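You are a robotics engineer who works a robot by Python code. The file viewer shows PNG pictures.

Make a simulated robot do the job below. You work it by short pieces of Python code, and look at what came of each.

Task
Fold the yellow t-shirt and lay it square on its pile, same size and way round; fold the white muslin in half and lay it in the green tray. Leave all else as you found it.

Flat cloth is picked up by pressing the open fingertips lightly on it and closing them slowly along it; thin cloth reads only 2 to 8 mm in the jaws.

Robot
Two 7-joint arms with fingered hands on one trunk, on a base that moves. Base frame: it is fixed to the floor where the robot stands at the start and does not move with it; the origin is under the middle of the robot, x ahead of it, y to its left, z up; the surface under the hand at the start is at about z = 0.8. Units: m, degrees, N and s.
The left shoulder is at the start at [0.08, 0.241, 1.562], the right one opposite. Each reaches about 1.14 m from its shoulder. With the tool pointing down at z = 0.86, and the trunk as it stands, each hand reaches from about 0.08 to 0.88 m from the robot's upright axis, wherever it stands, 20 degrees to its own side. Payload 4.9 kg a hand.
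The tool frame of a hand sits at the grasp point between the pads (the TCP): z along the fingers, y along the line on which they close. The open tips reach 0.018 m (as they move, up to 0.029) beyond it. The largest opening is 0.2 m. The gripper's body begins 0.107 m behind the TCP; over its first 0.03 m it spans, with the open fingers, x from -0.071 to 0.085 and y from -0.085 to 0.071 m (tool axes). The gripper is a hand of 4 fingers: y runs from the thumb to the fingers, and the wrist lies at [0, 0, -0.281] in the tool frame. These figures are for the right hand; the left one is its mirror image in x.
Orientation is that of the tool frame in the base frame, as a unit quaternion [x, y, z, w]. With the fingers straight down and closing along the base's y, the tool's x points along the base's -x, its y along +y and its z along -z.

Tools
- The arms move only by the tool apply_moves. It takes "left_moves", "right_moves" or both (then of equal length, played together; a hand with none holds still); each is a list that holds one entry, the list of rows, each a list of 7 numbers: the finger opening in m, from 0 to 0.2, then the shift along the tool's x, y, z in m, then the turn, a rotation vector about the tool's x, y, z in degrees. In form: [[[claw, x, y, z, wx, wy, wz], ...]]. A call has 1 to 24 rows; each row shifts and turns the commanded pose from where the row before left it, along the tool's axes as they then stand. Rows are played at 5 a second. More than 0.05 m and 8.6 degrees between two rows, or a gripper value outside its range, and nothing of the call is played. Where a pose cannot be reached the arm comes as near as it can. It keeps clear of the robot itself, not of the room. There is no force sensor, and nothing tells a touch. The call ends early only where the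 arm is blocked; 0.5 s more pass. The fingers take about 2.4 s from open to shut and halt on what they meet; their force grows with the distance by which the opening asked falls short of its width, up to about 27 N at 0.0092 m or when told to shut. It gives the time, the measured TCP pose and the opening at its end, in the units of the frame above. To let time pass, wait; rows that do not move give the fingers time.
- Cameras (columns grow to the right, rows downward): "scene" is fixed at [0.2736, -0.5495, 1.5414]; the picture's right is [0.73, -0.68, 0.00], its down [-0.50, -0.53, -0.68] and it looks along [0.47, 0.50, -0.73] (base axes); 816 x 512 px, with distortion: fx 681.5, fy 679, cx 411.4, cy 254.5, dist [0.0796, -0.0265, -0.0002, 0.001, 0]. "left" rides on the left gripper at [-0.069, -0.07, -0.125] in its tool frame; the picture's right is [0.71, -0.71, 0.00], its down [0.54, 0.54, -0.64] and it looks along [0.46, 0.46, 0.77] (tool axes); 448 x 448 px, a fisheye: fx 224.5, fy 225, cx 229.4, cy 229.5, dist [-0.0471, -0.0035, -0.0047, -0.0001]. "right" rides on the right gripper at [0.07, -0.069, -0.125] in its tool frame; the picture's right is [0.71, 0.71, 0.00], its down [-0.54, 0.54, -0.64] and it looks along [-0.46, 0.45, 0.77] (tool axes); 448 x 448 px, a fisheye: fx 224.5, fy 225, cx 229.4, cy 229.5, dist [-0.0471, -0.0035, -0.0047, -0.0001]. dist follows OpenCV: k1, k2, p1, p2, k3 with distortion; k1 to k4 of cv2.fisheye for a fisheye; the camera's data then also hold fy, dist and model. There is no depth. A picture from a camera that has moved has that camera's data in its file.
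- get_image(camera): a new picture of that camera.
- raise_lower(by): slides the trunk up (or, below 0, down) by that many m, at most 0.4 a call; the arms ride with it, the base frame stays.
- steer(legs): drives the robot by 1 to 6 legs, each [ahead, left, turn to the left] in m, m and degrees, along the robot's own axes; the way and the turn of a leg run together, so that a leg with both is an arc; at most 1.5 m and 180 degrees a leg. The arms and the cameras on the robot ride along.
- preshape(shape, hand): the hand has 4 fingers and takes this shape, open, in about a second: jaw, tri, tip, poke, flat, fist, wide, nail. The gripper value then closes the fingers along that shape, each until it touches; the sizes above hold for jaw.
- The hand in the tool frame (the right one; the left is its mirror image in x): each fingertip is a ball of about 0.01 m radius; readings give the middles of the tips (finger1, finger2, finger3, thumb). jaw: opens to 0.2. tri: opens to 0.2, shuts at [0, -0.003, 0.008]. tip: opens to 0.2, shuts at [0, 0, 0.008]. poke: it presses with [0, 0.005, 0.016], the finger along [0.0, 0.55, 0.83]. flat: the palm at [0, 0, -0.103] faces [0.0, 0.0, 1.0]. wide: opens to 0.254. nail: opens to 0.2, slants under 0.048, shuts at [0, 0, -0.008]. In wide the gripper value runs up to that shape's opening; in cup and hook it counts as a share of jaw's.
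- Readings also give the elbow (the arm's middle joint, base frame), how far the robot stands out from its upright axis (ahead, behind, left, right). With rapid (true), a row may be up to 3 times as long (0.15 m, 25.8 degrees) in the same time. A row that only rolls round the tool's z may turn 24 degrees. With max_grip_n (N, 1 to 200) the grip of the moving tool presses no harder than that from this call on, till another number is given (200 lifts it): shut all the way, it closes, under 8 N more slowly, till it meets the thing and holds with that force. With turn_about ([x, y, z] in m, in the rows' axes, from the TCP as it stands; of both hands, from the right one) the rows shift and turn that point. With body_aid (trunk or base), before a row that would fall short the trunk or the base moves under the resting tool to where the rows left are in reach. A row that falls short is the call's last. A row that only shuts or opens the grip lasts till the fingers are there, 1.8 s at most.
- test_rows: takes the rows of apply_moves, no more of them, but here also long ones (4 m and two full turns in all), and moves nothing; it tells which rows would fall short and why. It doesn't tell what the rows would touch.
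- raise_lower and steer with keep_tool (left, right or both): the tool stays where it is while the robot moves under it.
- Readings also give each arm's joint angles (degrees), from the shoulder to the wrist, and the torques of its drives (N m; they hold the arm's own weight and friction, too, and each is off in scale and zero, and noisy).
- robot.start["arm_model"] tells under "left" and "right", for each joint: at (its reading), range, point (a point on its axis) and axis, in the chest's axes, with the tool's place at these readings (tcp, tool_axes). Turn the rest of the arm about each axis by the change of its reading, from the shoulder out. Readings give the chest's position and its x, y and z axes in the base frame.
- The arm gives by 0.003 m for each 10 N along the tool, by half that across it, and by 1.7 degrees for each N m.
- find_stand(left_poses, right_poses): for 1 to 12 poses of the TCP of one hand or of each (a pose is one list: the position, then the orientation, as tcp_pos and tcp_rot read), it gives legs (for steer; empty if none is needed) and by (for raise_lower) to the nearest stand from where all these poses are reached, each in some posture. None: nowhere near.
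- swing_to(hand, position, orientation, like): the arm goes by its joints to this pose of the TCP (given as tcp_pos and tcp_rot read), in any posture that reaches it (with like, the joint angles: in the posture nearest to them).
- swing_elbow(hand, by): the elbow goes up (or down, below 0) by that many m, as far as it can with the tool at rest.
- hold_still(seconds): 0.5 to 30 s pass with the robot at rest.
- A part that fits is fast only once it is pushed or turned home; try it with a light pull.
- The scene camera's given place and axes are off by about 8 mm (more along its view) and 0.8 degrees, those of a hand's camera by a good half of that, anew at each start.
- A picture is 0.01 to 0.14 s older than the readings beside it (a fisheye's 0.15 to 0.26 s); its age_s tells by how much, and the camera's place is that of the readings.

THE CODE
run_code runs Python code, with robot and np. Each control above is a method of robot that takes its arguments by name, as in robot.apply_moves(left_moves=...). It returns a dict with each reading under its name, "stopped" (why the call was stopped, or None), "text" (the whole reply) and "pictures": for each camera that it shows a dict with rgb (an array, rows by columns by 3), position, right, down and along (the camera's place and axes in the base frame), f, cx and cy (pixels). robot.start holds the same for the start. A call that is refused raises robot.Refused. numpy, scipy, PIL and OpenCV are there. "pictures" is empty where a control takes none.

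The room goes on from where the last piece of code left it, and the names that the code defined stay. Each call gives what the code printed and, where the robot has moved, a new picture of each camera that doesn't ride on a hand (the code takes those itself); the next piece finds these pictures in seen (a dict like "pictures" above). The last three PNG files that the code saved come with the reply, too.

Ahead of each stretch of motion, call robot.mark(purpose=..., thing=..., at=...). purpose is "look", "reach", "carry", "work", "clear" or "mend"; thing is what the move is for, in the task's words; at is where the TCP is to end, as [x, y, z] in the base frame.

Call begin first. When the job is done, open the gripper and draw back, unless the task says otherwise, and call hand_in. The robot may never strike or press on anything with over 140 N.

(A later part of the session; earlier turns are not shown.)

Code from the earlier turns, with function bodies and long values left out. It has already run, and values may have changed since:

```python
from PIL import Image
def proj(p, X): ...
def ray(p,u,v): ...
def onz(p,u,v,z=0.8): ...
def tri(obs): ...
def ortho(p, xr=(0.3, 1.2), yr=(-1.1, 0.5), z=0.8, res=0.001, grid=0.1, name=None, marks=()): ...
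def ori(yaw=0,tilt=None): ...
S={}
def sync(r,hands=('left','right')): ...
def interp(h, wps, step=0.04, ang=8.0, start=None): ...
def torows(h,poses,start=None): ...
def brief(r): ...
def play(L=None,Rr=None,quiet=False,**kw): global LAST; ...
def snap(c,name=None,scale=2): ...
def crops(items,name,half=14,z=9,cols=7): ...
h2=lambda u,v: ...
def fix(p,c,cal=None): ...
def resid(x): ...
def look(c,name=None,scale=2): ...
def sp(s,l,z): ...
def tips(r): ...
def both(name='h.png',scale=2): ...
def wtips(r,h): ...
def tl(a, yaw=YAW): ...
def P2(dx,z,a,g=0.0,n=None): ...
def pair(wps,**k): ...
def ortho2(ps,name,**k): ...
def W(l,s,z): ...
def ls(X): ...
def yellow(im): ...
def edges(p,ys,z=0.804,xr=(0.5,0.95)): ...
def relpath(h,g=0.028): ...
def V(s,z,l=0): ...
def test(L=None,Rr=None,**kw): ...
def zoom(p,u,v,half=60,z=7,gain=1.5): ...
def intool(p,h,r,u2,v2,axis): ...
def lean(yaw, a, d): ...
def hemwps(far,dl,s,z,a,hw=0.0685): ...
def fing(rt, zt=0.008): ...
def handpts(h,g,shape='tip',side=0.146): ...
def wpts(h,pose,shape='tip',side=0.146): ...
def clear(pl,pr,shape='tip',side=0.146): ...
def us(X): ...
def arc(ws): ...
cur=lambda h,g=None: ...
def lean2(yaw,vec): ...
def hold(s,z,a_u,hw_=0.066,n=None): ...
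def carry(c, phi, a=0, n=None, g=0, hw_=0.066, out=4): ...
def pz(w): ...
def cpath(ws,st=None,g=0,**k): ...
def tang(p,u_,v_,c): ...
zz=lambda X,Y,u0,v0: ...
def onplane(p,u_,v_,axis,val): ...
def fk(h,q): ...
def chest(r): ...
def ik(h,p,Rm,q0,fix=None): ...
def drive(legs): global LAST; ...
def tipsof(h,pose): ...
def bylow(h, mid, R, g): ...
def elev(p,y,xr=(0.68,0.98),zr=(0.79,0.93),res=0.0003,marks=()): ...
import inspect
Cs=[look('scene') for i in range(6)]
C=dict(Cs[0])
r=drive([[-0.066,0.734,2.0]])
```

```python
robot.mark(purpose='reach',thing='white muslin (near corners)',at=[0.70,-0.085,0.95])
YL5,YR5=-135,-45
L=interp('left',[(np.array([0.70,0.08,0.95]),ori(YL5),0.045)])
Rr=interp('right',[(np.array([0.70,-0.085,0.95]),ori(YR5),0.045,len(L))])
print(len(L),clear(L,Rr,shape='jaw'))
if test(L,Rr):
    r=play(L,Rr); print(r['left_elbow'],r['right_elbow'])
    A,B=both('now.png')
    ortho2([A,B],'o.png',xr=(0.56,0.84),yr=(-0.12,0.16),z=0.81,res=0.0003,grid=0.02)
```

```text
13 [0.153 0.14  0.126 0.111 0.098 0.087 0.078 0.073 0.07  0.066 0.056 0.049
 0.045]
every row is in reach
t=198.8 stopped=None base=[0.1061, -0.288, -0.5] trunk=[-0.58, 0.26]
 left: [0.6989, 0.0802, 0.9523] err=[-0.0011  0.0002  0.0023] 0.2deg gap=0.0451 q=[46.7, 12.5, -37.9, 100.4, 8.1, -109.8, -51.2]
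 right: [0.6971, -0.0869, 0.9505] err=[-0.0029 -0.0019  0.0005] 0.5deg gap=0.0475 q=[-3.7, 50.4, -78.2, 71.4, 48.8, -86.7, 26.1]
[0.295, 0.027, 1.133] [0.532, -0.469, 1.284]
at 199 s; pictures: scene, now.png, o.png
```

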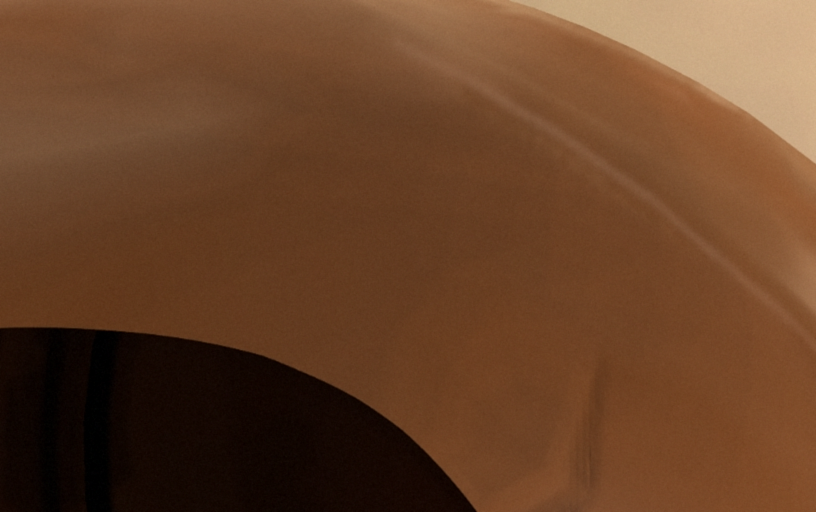

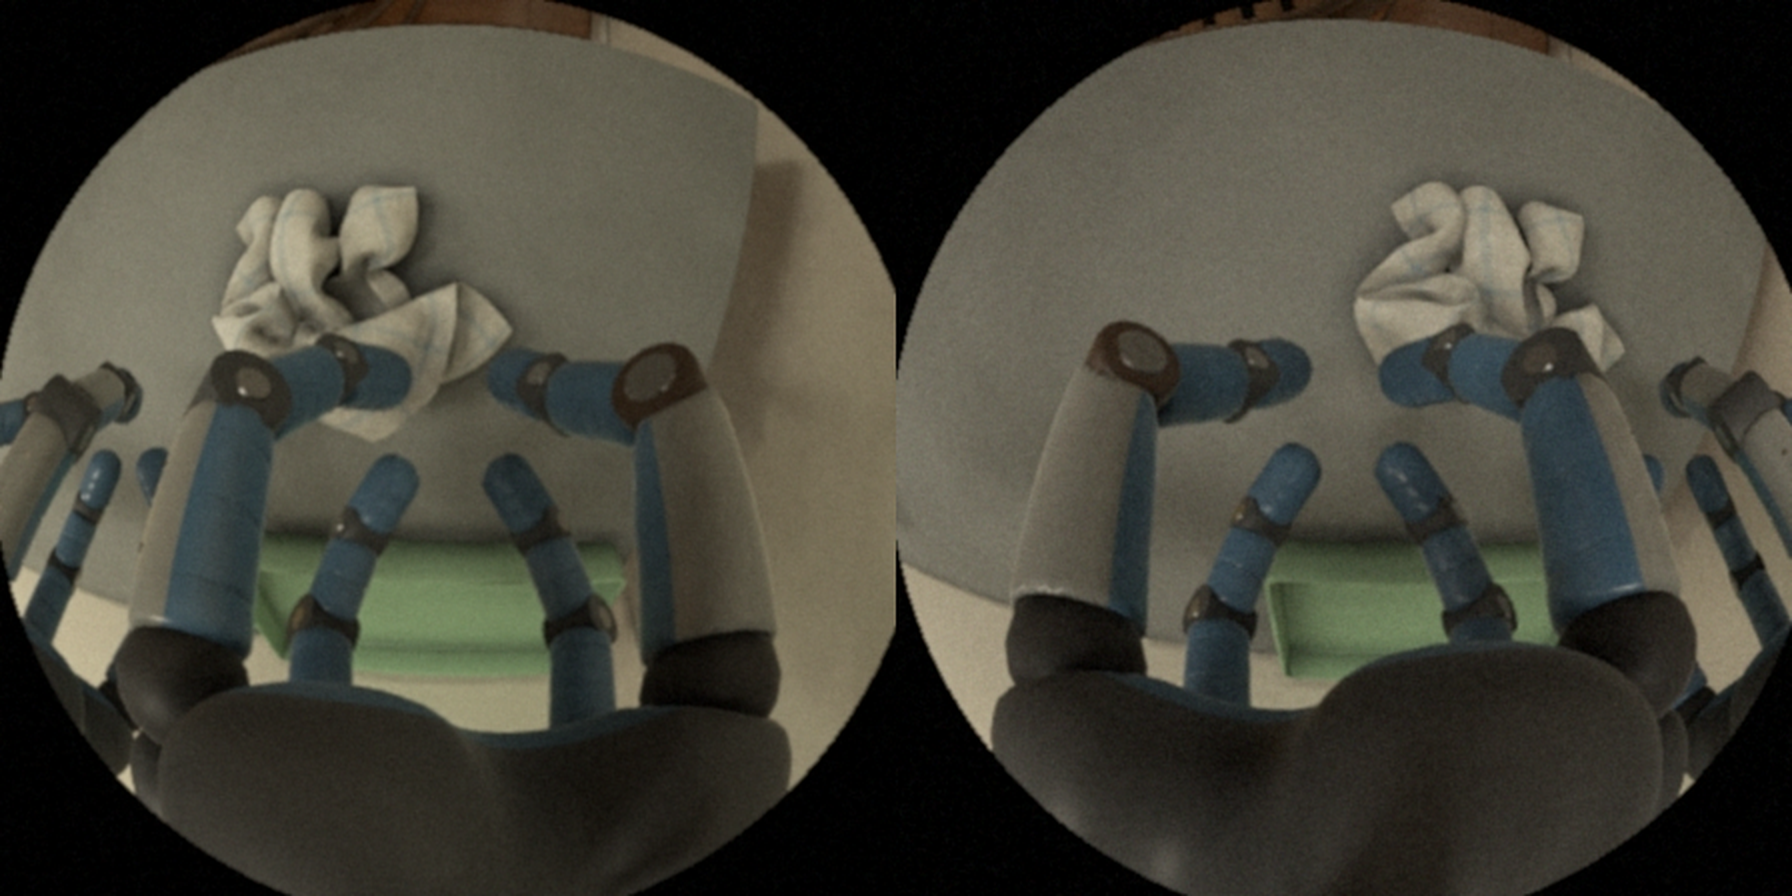

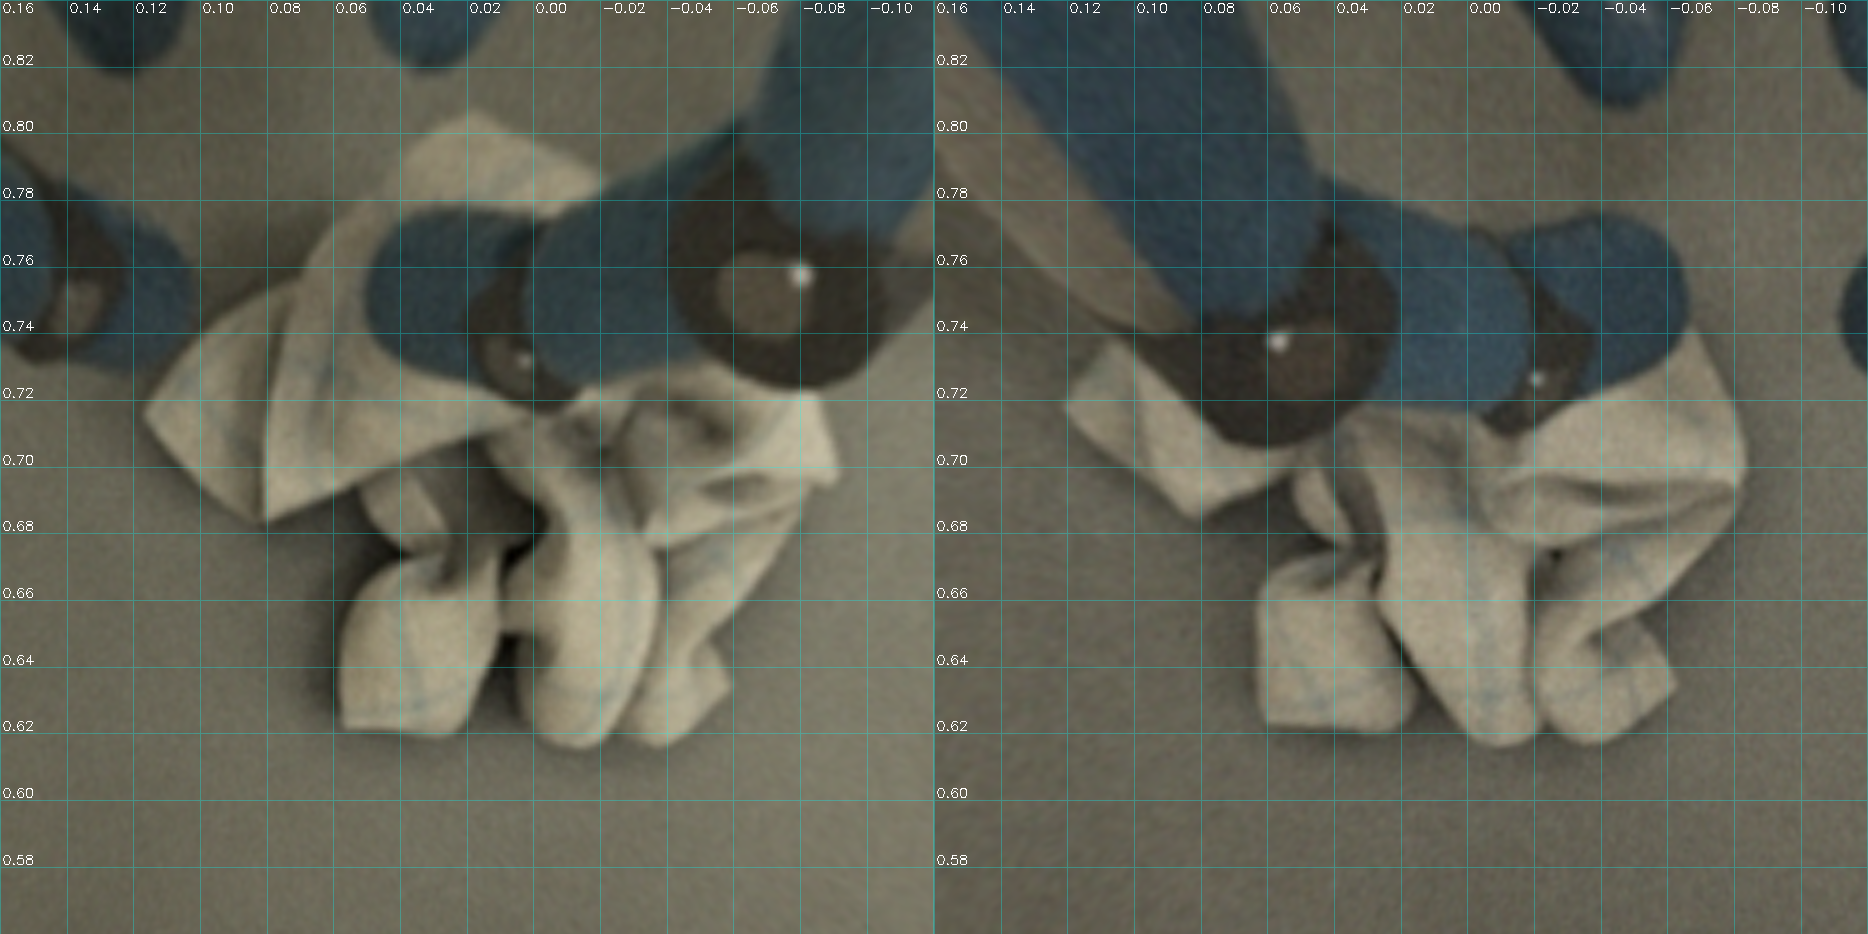

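```python
def avg(cam,n=5):
    Ps=[look(cam) for i in range(n)]
    P=dict(Ps[0]); P['rgb']=np.mean([p['rgb'].astype(float) for p in Ps],0).astype(np.uint8); return P
A=avg('left'); B=avg('right')
Image.fromarray(np.hstack([np.asarray(zoom(A,165,130,half=60,z=8)),np.asarray(zoom(B,285,130,half=60,z=8))])).save('z.png')
for n,(ua,va),(ub,vb) in [('NL',(416,188),(1582,217)),('NR',(236,228),(1392,208)),('FL',(512,330),(1624,352)),('mid',(300,190),(1478,186))]:
    print(n,tri([(A,*h2(ua,va)),(B,*h2(ub-896,vb))]))
```

```text
NL (array([0.6230637 , 0.05817432, 0.8145661 ]), array([0.0008, 0.0008]))
NR (array([ 0.63564487, -0.06158119,  0.80509757]), array([0.0008, 0.0008]))
FL (array([0.714766  , 0.11643257, 0.8156514 ]), array([0.0014, 0.0014]))
mid (array([ 0.61672458, -0.01192063,  0.81063944]), array([0., 0.]))
at 199 s; pictures: z.png
```

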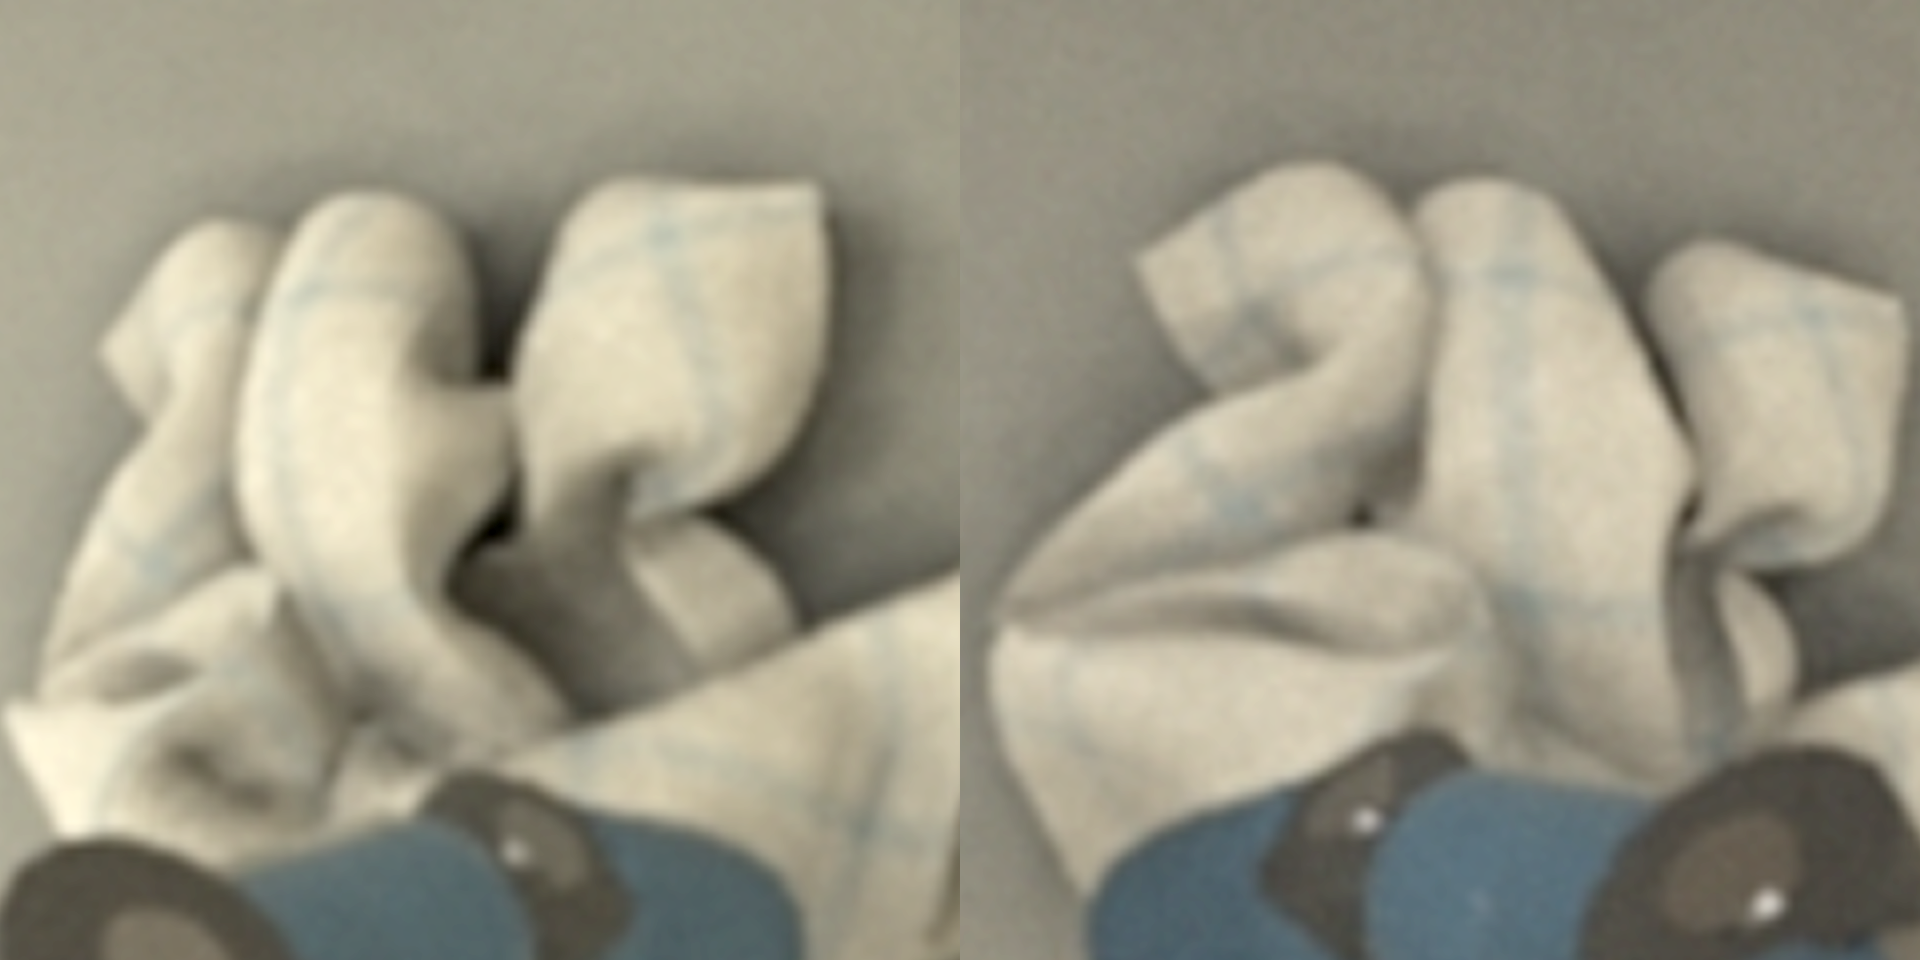

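```python
Image.fromarray(np.hstack([np.asarray(zoom(A,232,170,half=40,z=11,gain=1.7)),np.asarray(zoom(C,335,208,half=40,z=11,gain=1.3))])).save('z.png')
import cv2
def enh(im):
    im=np.asarray(im).astype(float); g=(im[...,2]+1)/(im[...,0]+1); g=cv2.GaussianBlur(g,(0,0),3)
    lo,hi=np.percentile(g,[2,99.5]); return np.clip((g-lo)/(hi-lo)*255,0,255).astype(np.uint8)
Image.fromarray(enh(zoom(C,357,242,half=72,z=7,gain=1.0))).save('z2.png')
```

```text
at 199 s; pictures: z.png, z2.png
```

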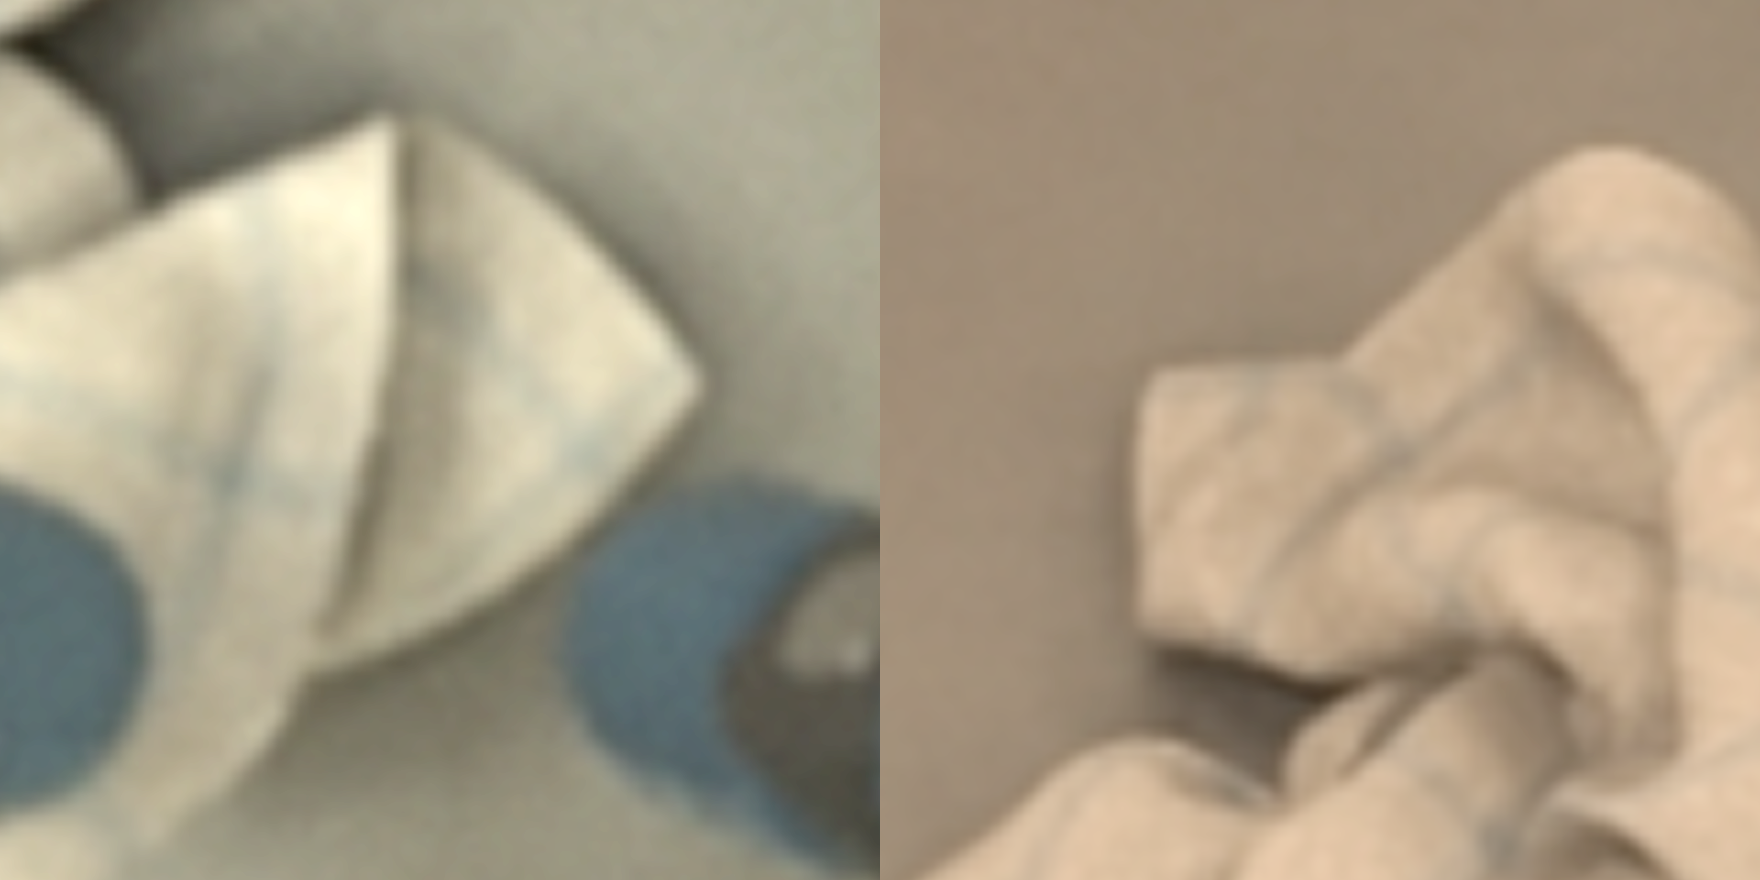

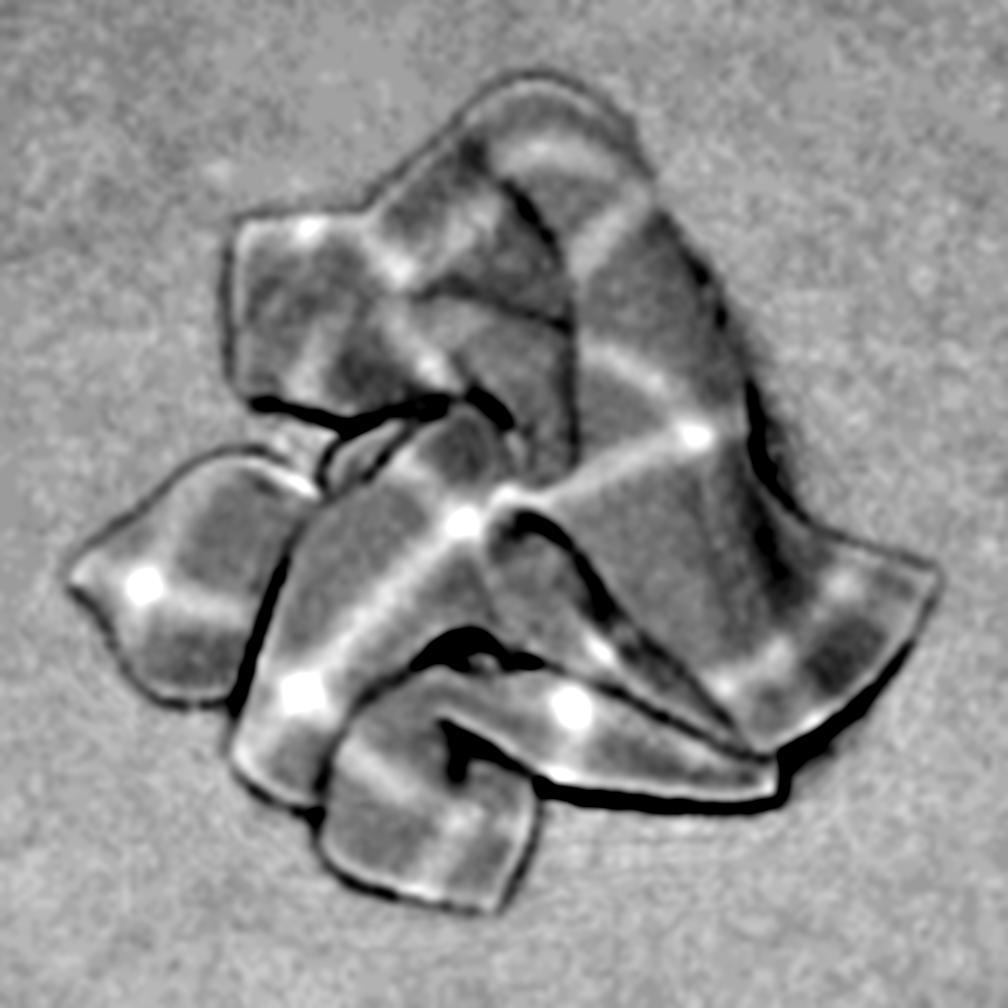

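```python
robot.mark(purpose='reach',thing='white muslin (far corners)',at=[0.75,-0.06,0.87])
pl_=np.array([0.718,0.109,0.875]); pr_=np.array([0.752,-0.060,0.875])
L=interp('left',[(pl_,ori(-225),0.04,8)],ang=24)
Rr=interp('right',[(pr_,ori(-75),0.04,len(L))])
print(len(L),len(Rr),clear(L,Rr,shape='jaw'))
print(test(L,Rr))
```

```text
8 8 [0.043 0.04  0.033 0.021 0.018 0.027 0.042 0.039]
every row is in reach
True
at 199 s; pictures: scene
```

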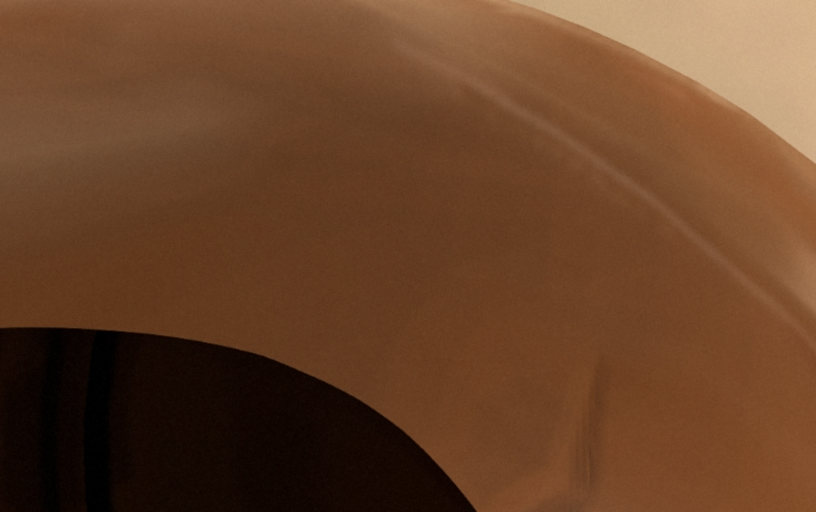

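```python
L=interp('left',[(pl_,ori(-225),0.04)])
Rr=interp('right',[(pr_,ori(-75),0.04,len(L))])
r=play(L,Rr); print(r['left_elbow'],r['right_elbow'])
A=avg('left'); B=avg('right')
Image.fromarray(np.hstack([A['rgb'],B['rgb']])).resize((1792,896),Image.LANCZOS).save('now.png')
ortho2([A,B],'o.png',xr=(0.62,0.86),yr=(-0.12,0.16),z=0.808,res=0.0003,grid=0.02,marks=[tuple(t[:2]) for h in ('left','right') for t in wtips(r,h)])
print(wtips(r,'left'),wtips(r,'right'))
```

```text
t=201.8 stopped=None base=[0.1061, -0.288, -0.5] trunk=[-0.58, 0.26]
 left: [0.7177, 0.1082, 0.8775] err=[-0.0003 -0.0008  0.0025] 0.3deg gap=0.0395 q=[59.0, 18.0, -54.7, 87.6, 14.5, -97.9, -138.4]
 right: [0.7488, -0.0619, 0.8754] err=[-0.0032 -0.0019  0.0004] 0.3deg gap=0.0403 q=[-18.4, 51.2, -67.8, 42.7, 48.3, -74.6, 43.3]
[0.3, 0.071, 1.144] [0.514, -0.383, 1.294]
[[0.69597901 0.12937998 0.86963509]
 [0.69758383 0.08730726 0.86928825]
 [0.73909305 0.08707218 0.86996589]
 [0.73826344 0.12921828 0.8694107 ]] [[ 0.74080603 -0.03337691  0.86778291]
 [ 0.77849133 -0.05407792  0.86701073]
 [ 0.75595484 -0.08998554  0.86761857]
 [ 0.72103213 -0.07028854  0.86708689]]
at 202 s; pictures: scene, now.png, o.png
```

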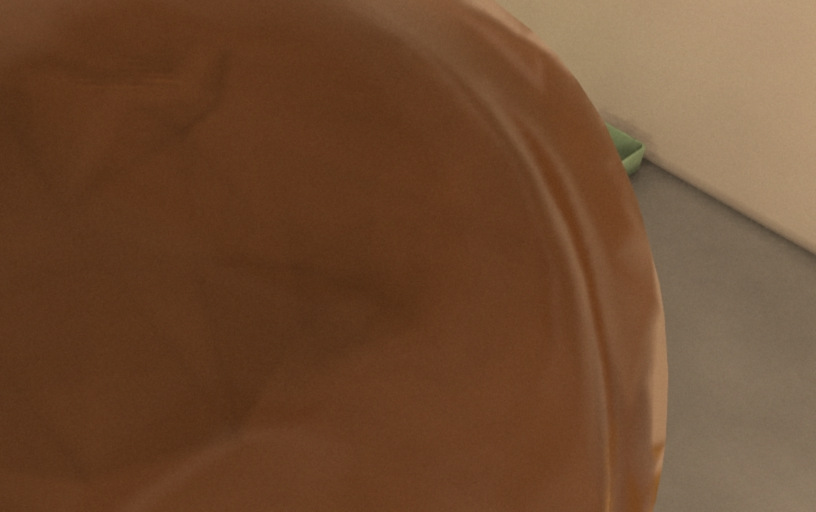

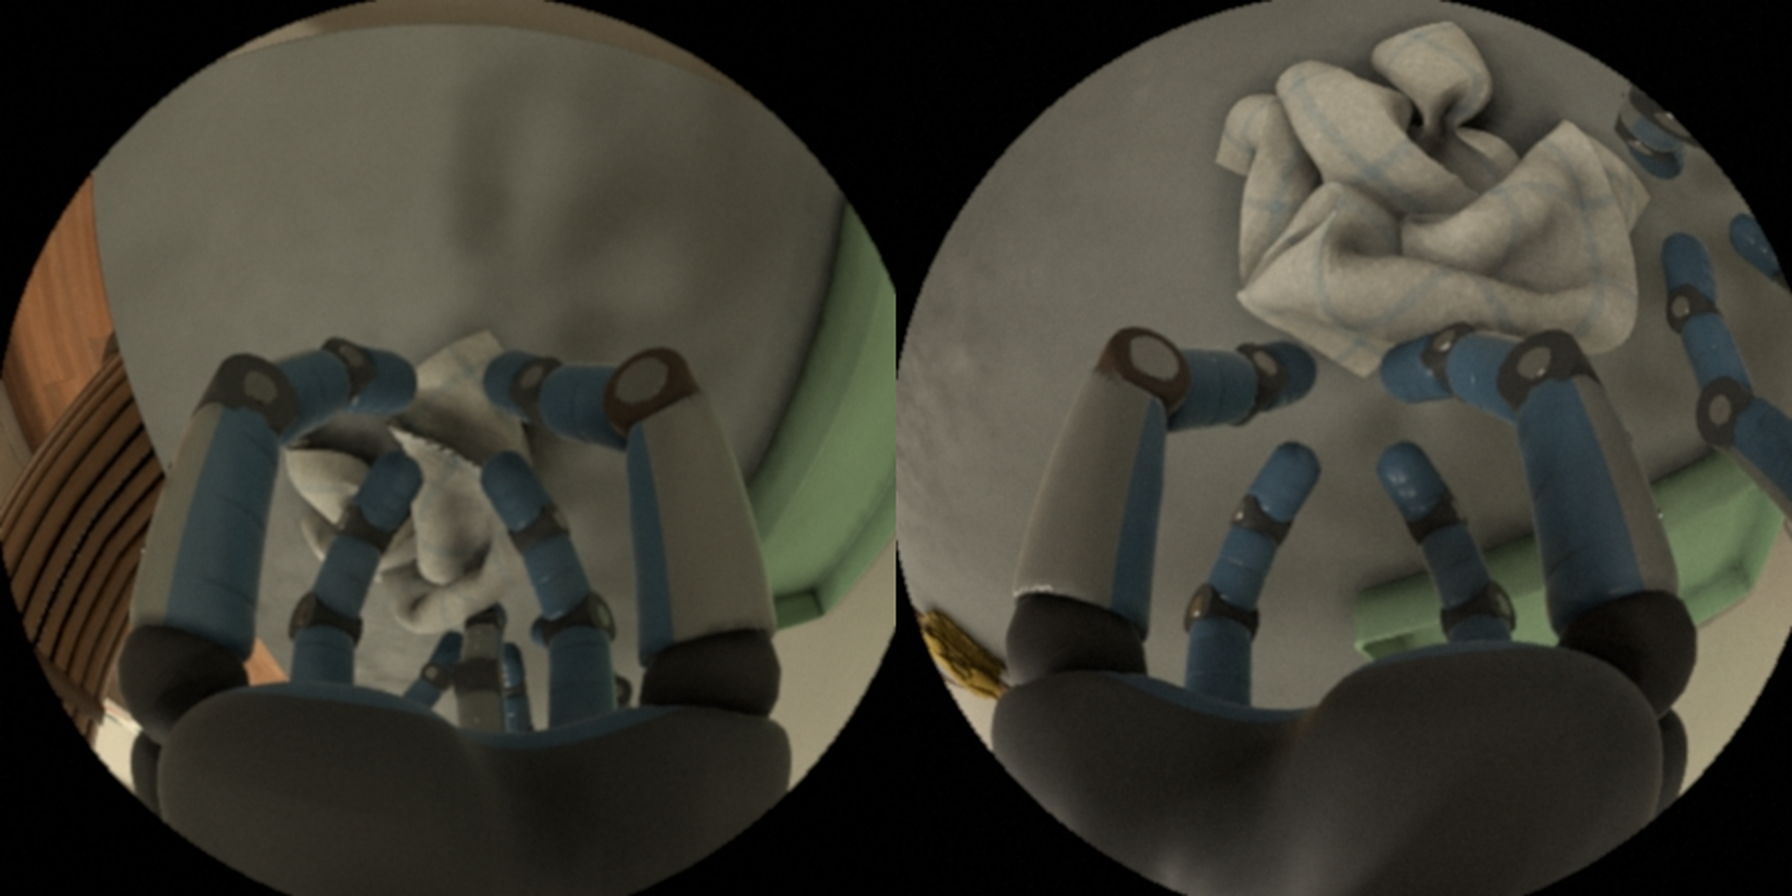

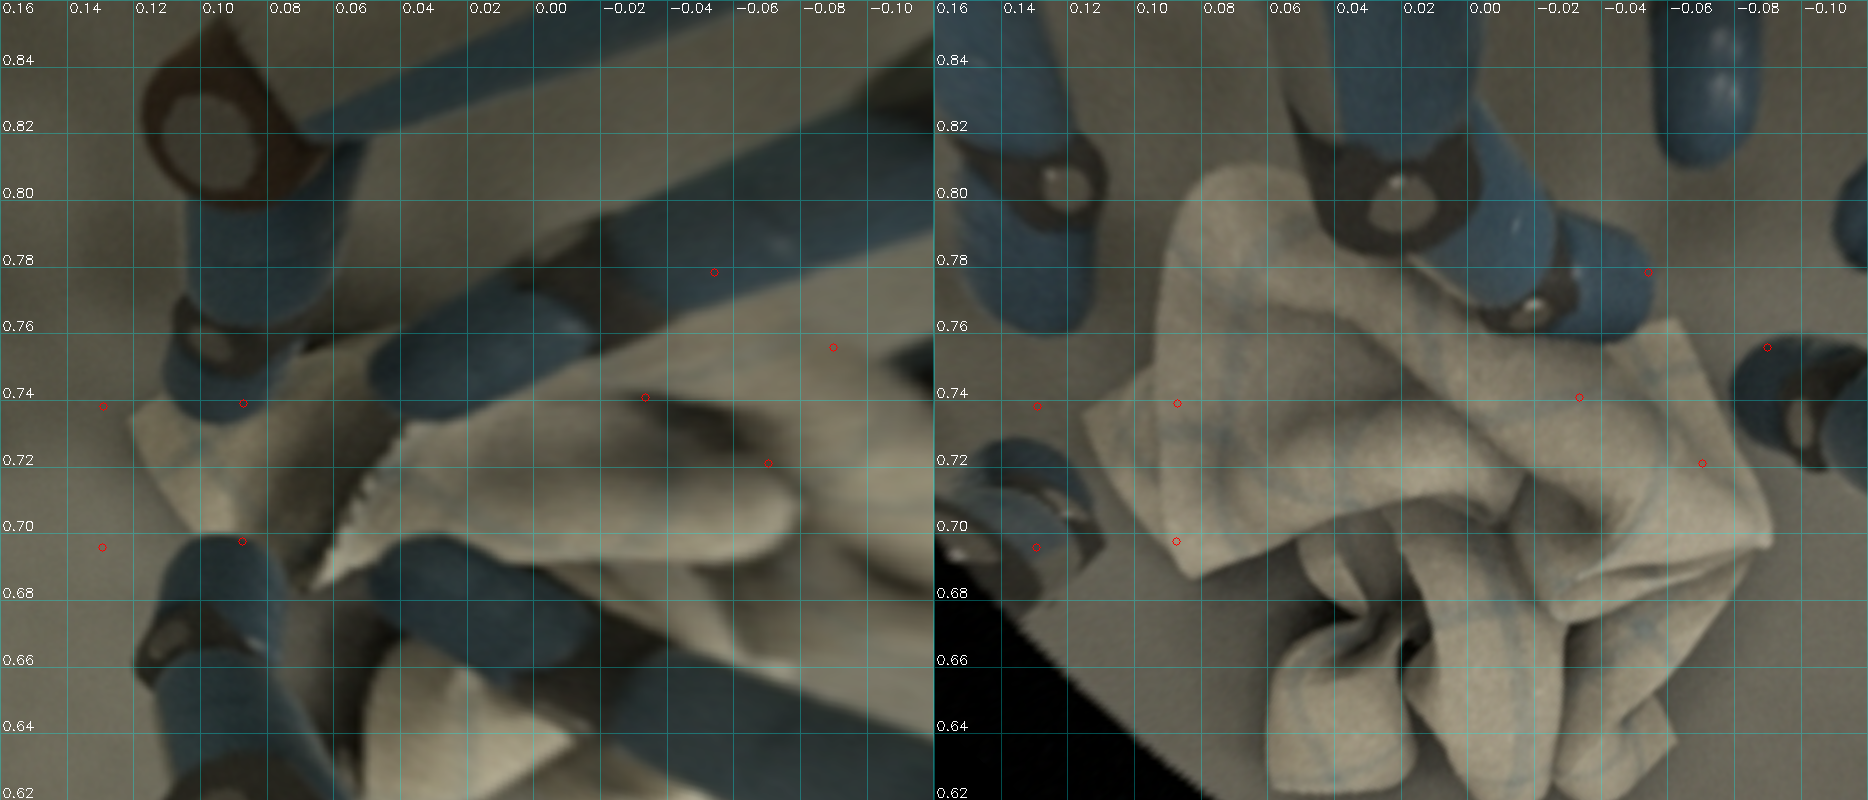

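```python
print('FL',tri([(A,*h2(489,331)),(B,*h2(1649-896,198))]))
print('FLbase',tri([(A,*h2(387,427)),(B,*h2(1567-896,121))]))
print('FR',tri([(C,418.6,251.8),(B,*h2(1368-896,376))]))
print('FR2',tri([(C,394,277.5),(B,*h2(1238-896,296))]))
Image.fromarray(np.hstack([np.asarray(zoom(A,230,200,half=50,z=9,gain=1.7)),np.asarray(zoom(B,225,160,half=50,z=9,gain=1.5))])).save('z.png')
```

```text
FL (array([0.73672646, 0.11864087, 0.80271429]), array([0.0013, 0.0013]))
FLbase (array([0.68559105, 0.07634457, 0.82249711]), array([0.0003, 0.0003]))
FR (array([ 0.76352959, -0.06015216,  0.80519897]), array([0.003, 0.003]))
FR2 (array([ 0.69260275, -0.0840611 ,  0.82119313]), array([0.0029, 0.0029]))
at 202 s; pictures: z.png
```

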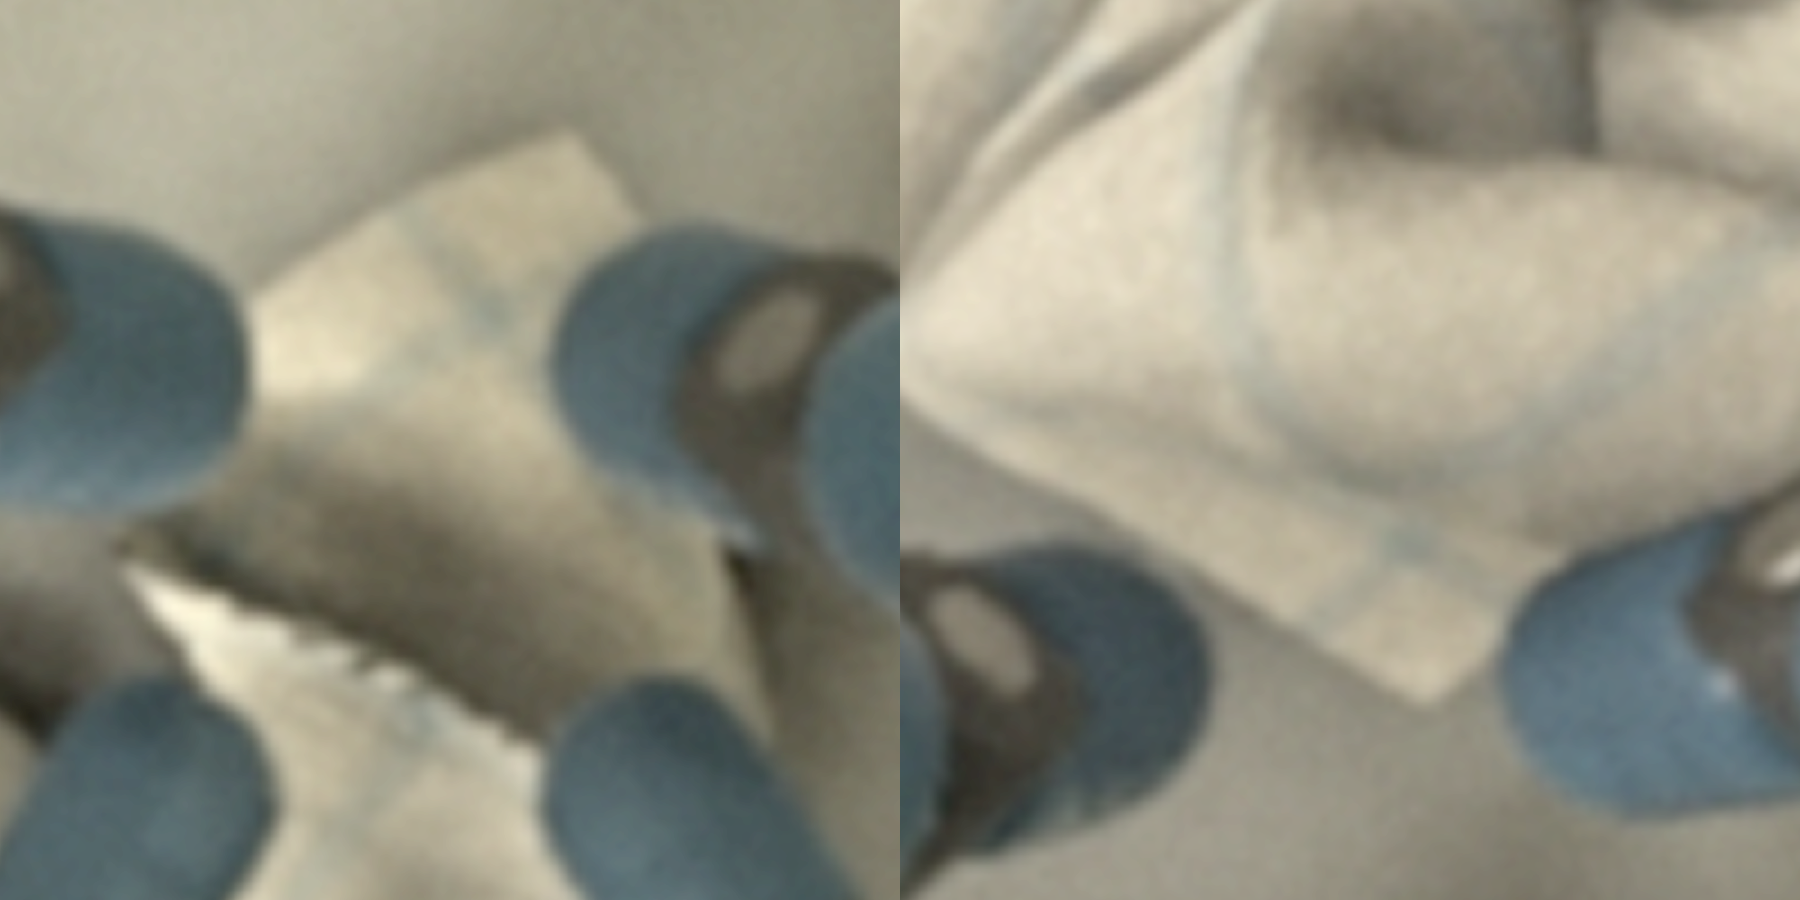

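```python
robot.mark(purpose='reach',thing='white muslin (far corners)',at=[0.757,-0.056,0.817])
pl_=np.array([0.733,0.108,0.8148]); pr_=np.array([0.757,-0.0565,0.8165])
Rl_,Rr_=ori(-245),ori(-65)
L=interp('left',[(pl_+[0.004,0.012,0.024],Rl_,0.037,3),(pl_+[0.001,0.003,0.006],Rl_,0.037,2),(pl_,Rl_,0.037,2)])
Rr=interp('right',[(pr_+[0.008,-0.004,0.024],Rr_,0.037,3),(pr_+[0.002,-0.001,0.006],Rr_,0.037,2),(pr_,Rr_,0.037,2)])
print(clear(L,Rr,shape='jaw'))
if test(L,Rr):
    r=play(L,Rr); print(wtips(r,'left'),wtips(r,'right'))
    A,B=both('now.png')
```

```text
[0.04  0.041 0.042 0.037 0.033 0.031 0.029]
right hand would fall short: row 5 (row 5: the arm is stretched; short by 0.008 m and 0.0 degrees; the last pose is in reach with the trunk moved by -0.15 m; with body_aid the robot looks for a place from which the rows are in reach)
left fingertips at the last pose, as now bent (base frame): [[0.719, 0.134, 0.81], [0.706, 0.095, 0.81], [0.745, 0.08, 0.81], [0.759, 0.12, 0.81]]
right fingertips at the last pose, as now bent (base frame): [[0.741, -0.031, 0.809], [0.781, -0.045, 0.809], [0.766, -0.084, 0.809], [0.727, -0.07, 0.809]]
at 202 s; pictures: scene
```

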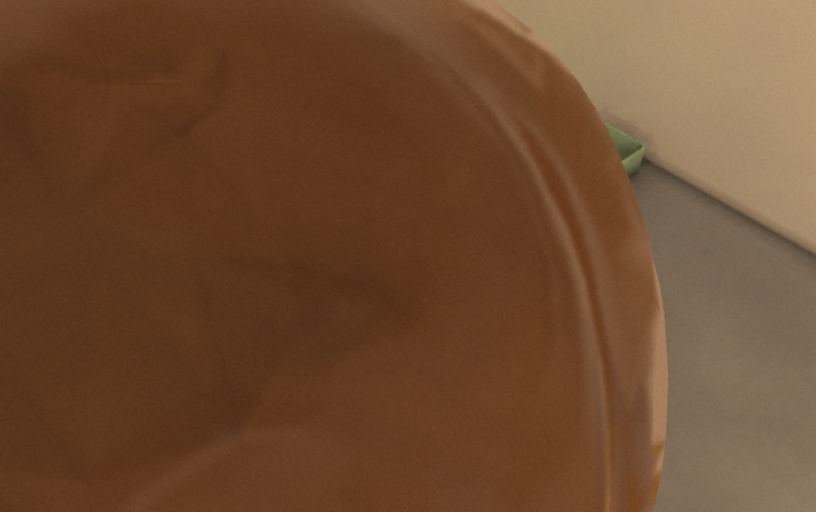

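```python
r=robot.raise_lower(by=-0.03); LAST=r
print(r['left_tcp_pos'],r['right_tcp_pos'],r['trunk travel left (down, up)'] if 'trunk travel left (down, up)' in r else '')
for h in S: S[h]['p']=S[h]['p']+[0,0,-0.03]
L=interp('left',[(pl_+[0.003,0.011,0.026],Rl_,0.037,3),(pl_+[0.001,0.003,0.006],Rl_,0.037,2),(pl_,Rl_,0.037,2)])
Rr=interp('right',[(pr_+[0.006,-0.004,0.026],Rr_,0.037,3),(pr_+[0.002,-0.001,0.006],Rr_,0.037,2),(pr_,Rr_,0.037,2)])
if test(L,Rr):
    r=play(L,Rr); print(wtips(r,'left'),wtips(r,'right'))
    A,B=both('now.png')
```

```text
[0.7165, 0.1088, 0.8478] [0.7484, -0.0622, 0.846] [-0.55, 0.29]
every row is in reach
t=204.7 stopped=None base=[0.1062, -0.288, -0.5] trunk=[-0.55, 0.29]
 left: [0.7319, 0.1078, 0.8196] err=[-0.0011 -0.0002  0.0048] 0.3deg gap=0.0372 q=[58.4, 21.1, -58.2, 81.3, 17.7, -92.3, -155.7]
 right: [0.7544, -0.0576, 0.8204] err=[-0.0026 -0.0011  0.0039] 0.2deg gap=0.0378 q=[-24.4, 53.2, -67.7, 30.3, 52.8, -68.4, 28.9]
[[0.71934648 0.1344756  0.81163183]
 [0.7078772  0.09643678 0.81289833]
 [0.74274004 0.08326687 0.81305942]
 [0.75734059 0.11956848 0.81170764]] [[ 0.74277697 -0.03331887  0.81357418]
 [ 0.78005214 -0.04563621  0.81271719]
 [ 0.76658861 -0.08212301  0.81252475]
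 [ 0.7293771  -0.06899871  0.81218391]]
at 205 s; pictures: scene, now.png
```

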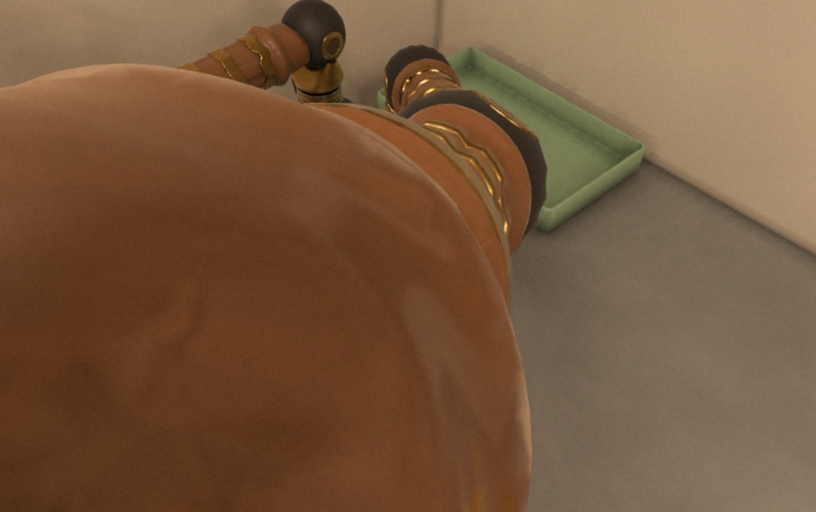

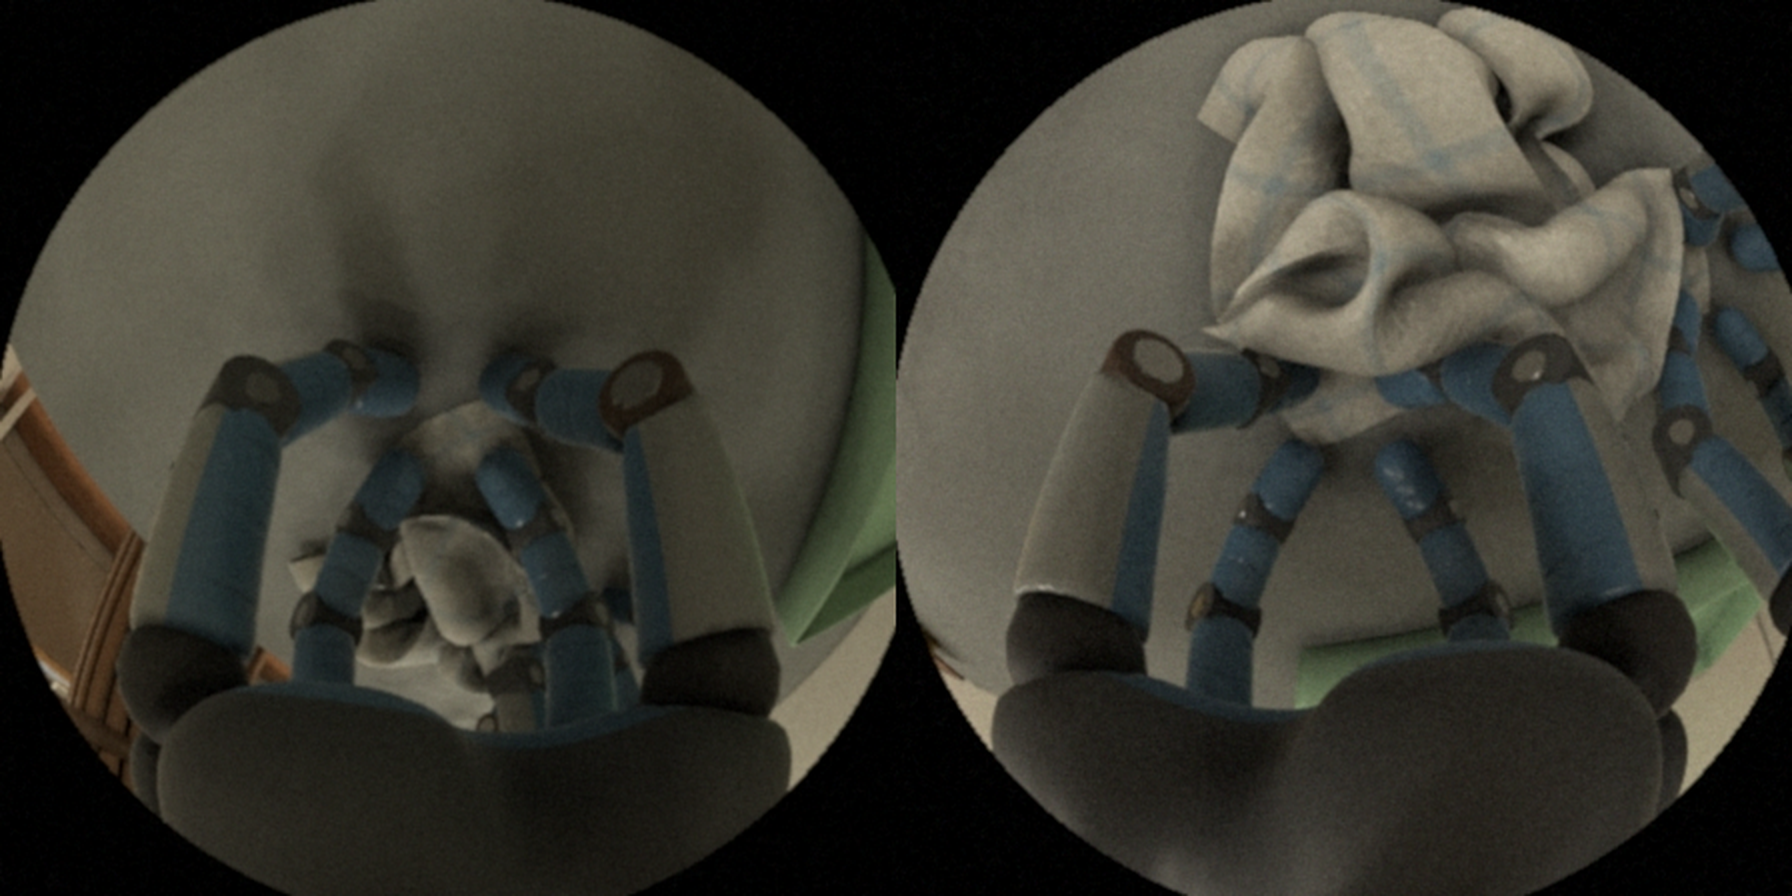

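```python
L=interp('left',[(pl_,Rl_,0.0,8),(pl_,Rl_,0.0,1)])
Rr=interp('right',[(pr_,Rr_,0.0,8),(pr_,Rr_,0.0,1)])
r=play(L,Rr); print(wtips(r,'left'),wtips(r,'right'))
print(r['left_finger_gap'],r['right_finger_gap'])
A,B=both('now0.png')
```

```text
t=209.1 stopped=None base=[0.1061, -0.288, -0.5] trunk=[-0.55, 0.29]
 left: [0.7323, 0.1077, 0.8172] err=[-0.0007 -0.0003  0.0024] 0.2deg gap=0.0195 q=[58.4, 21.1, -58.3, 81.1, 17.7, -92.2, -155.6]
 right: [0.7527, -0.0583, 0.8182] err=[-0.0043 -0.0018  0.0017] 0.2deg gap=0.0195 q=[-23.5, 52.6, -68.0, 32.0, 52.2, -68.7, 29.7]
[[0.72910891 0.11636922 0.81521468]
 [0.72369682 0.10366363 0.81441019]
 [0.73681571 0.1004341  0.81508458]
 [0.7424792  0.11259899 0.81368806]] [[ 0.74863802 -0.05059242  0.81702378]
 [ 0.76224368 -0.05391519  0.81430621]
 [ 0.75530625 -0.06690205  0.81597463]
 [ 0.74215092 -0.06335674  0.81509253]]
0.0195 0.0195
at 209 s; pictures: scene, now0.png
```

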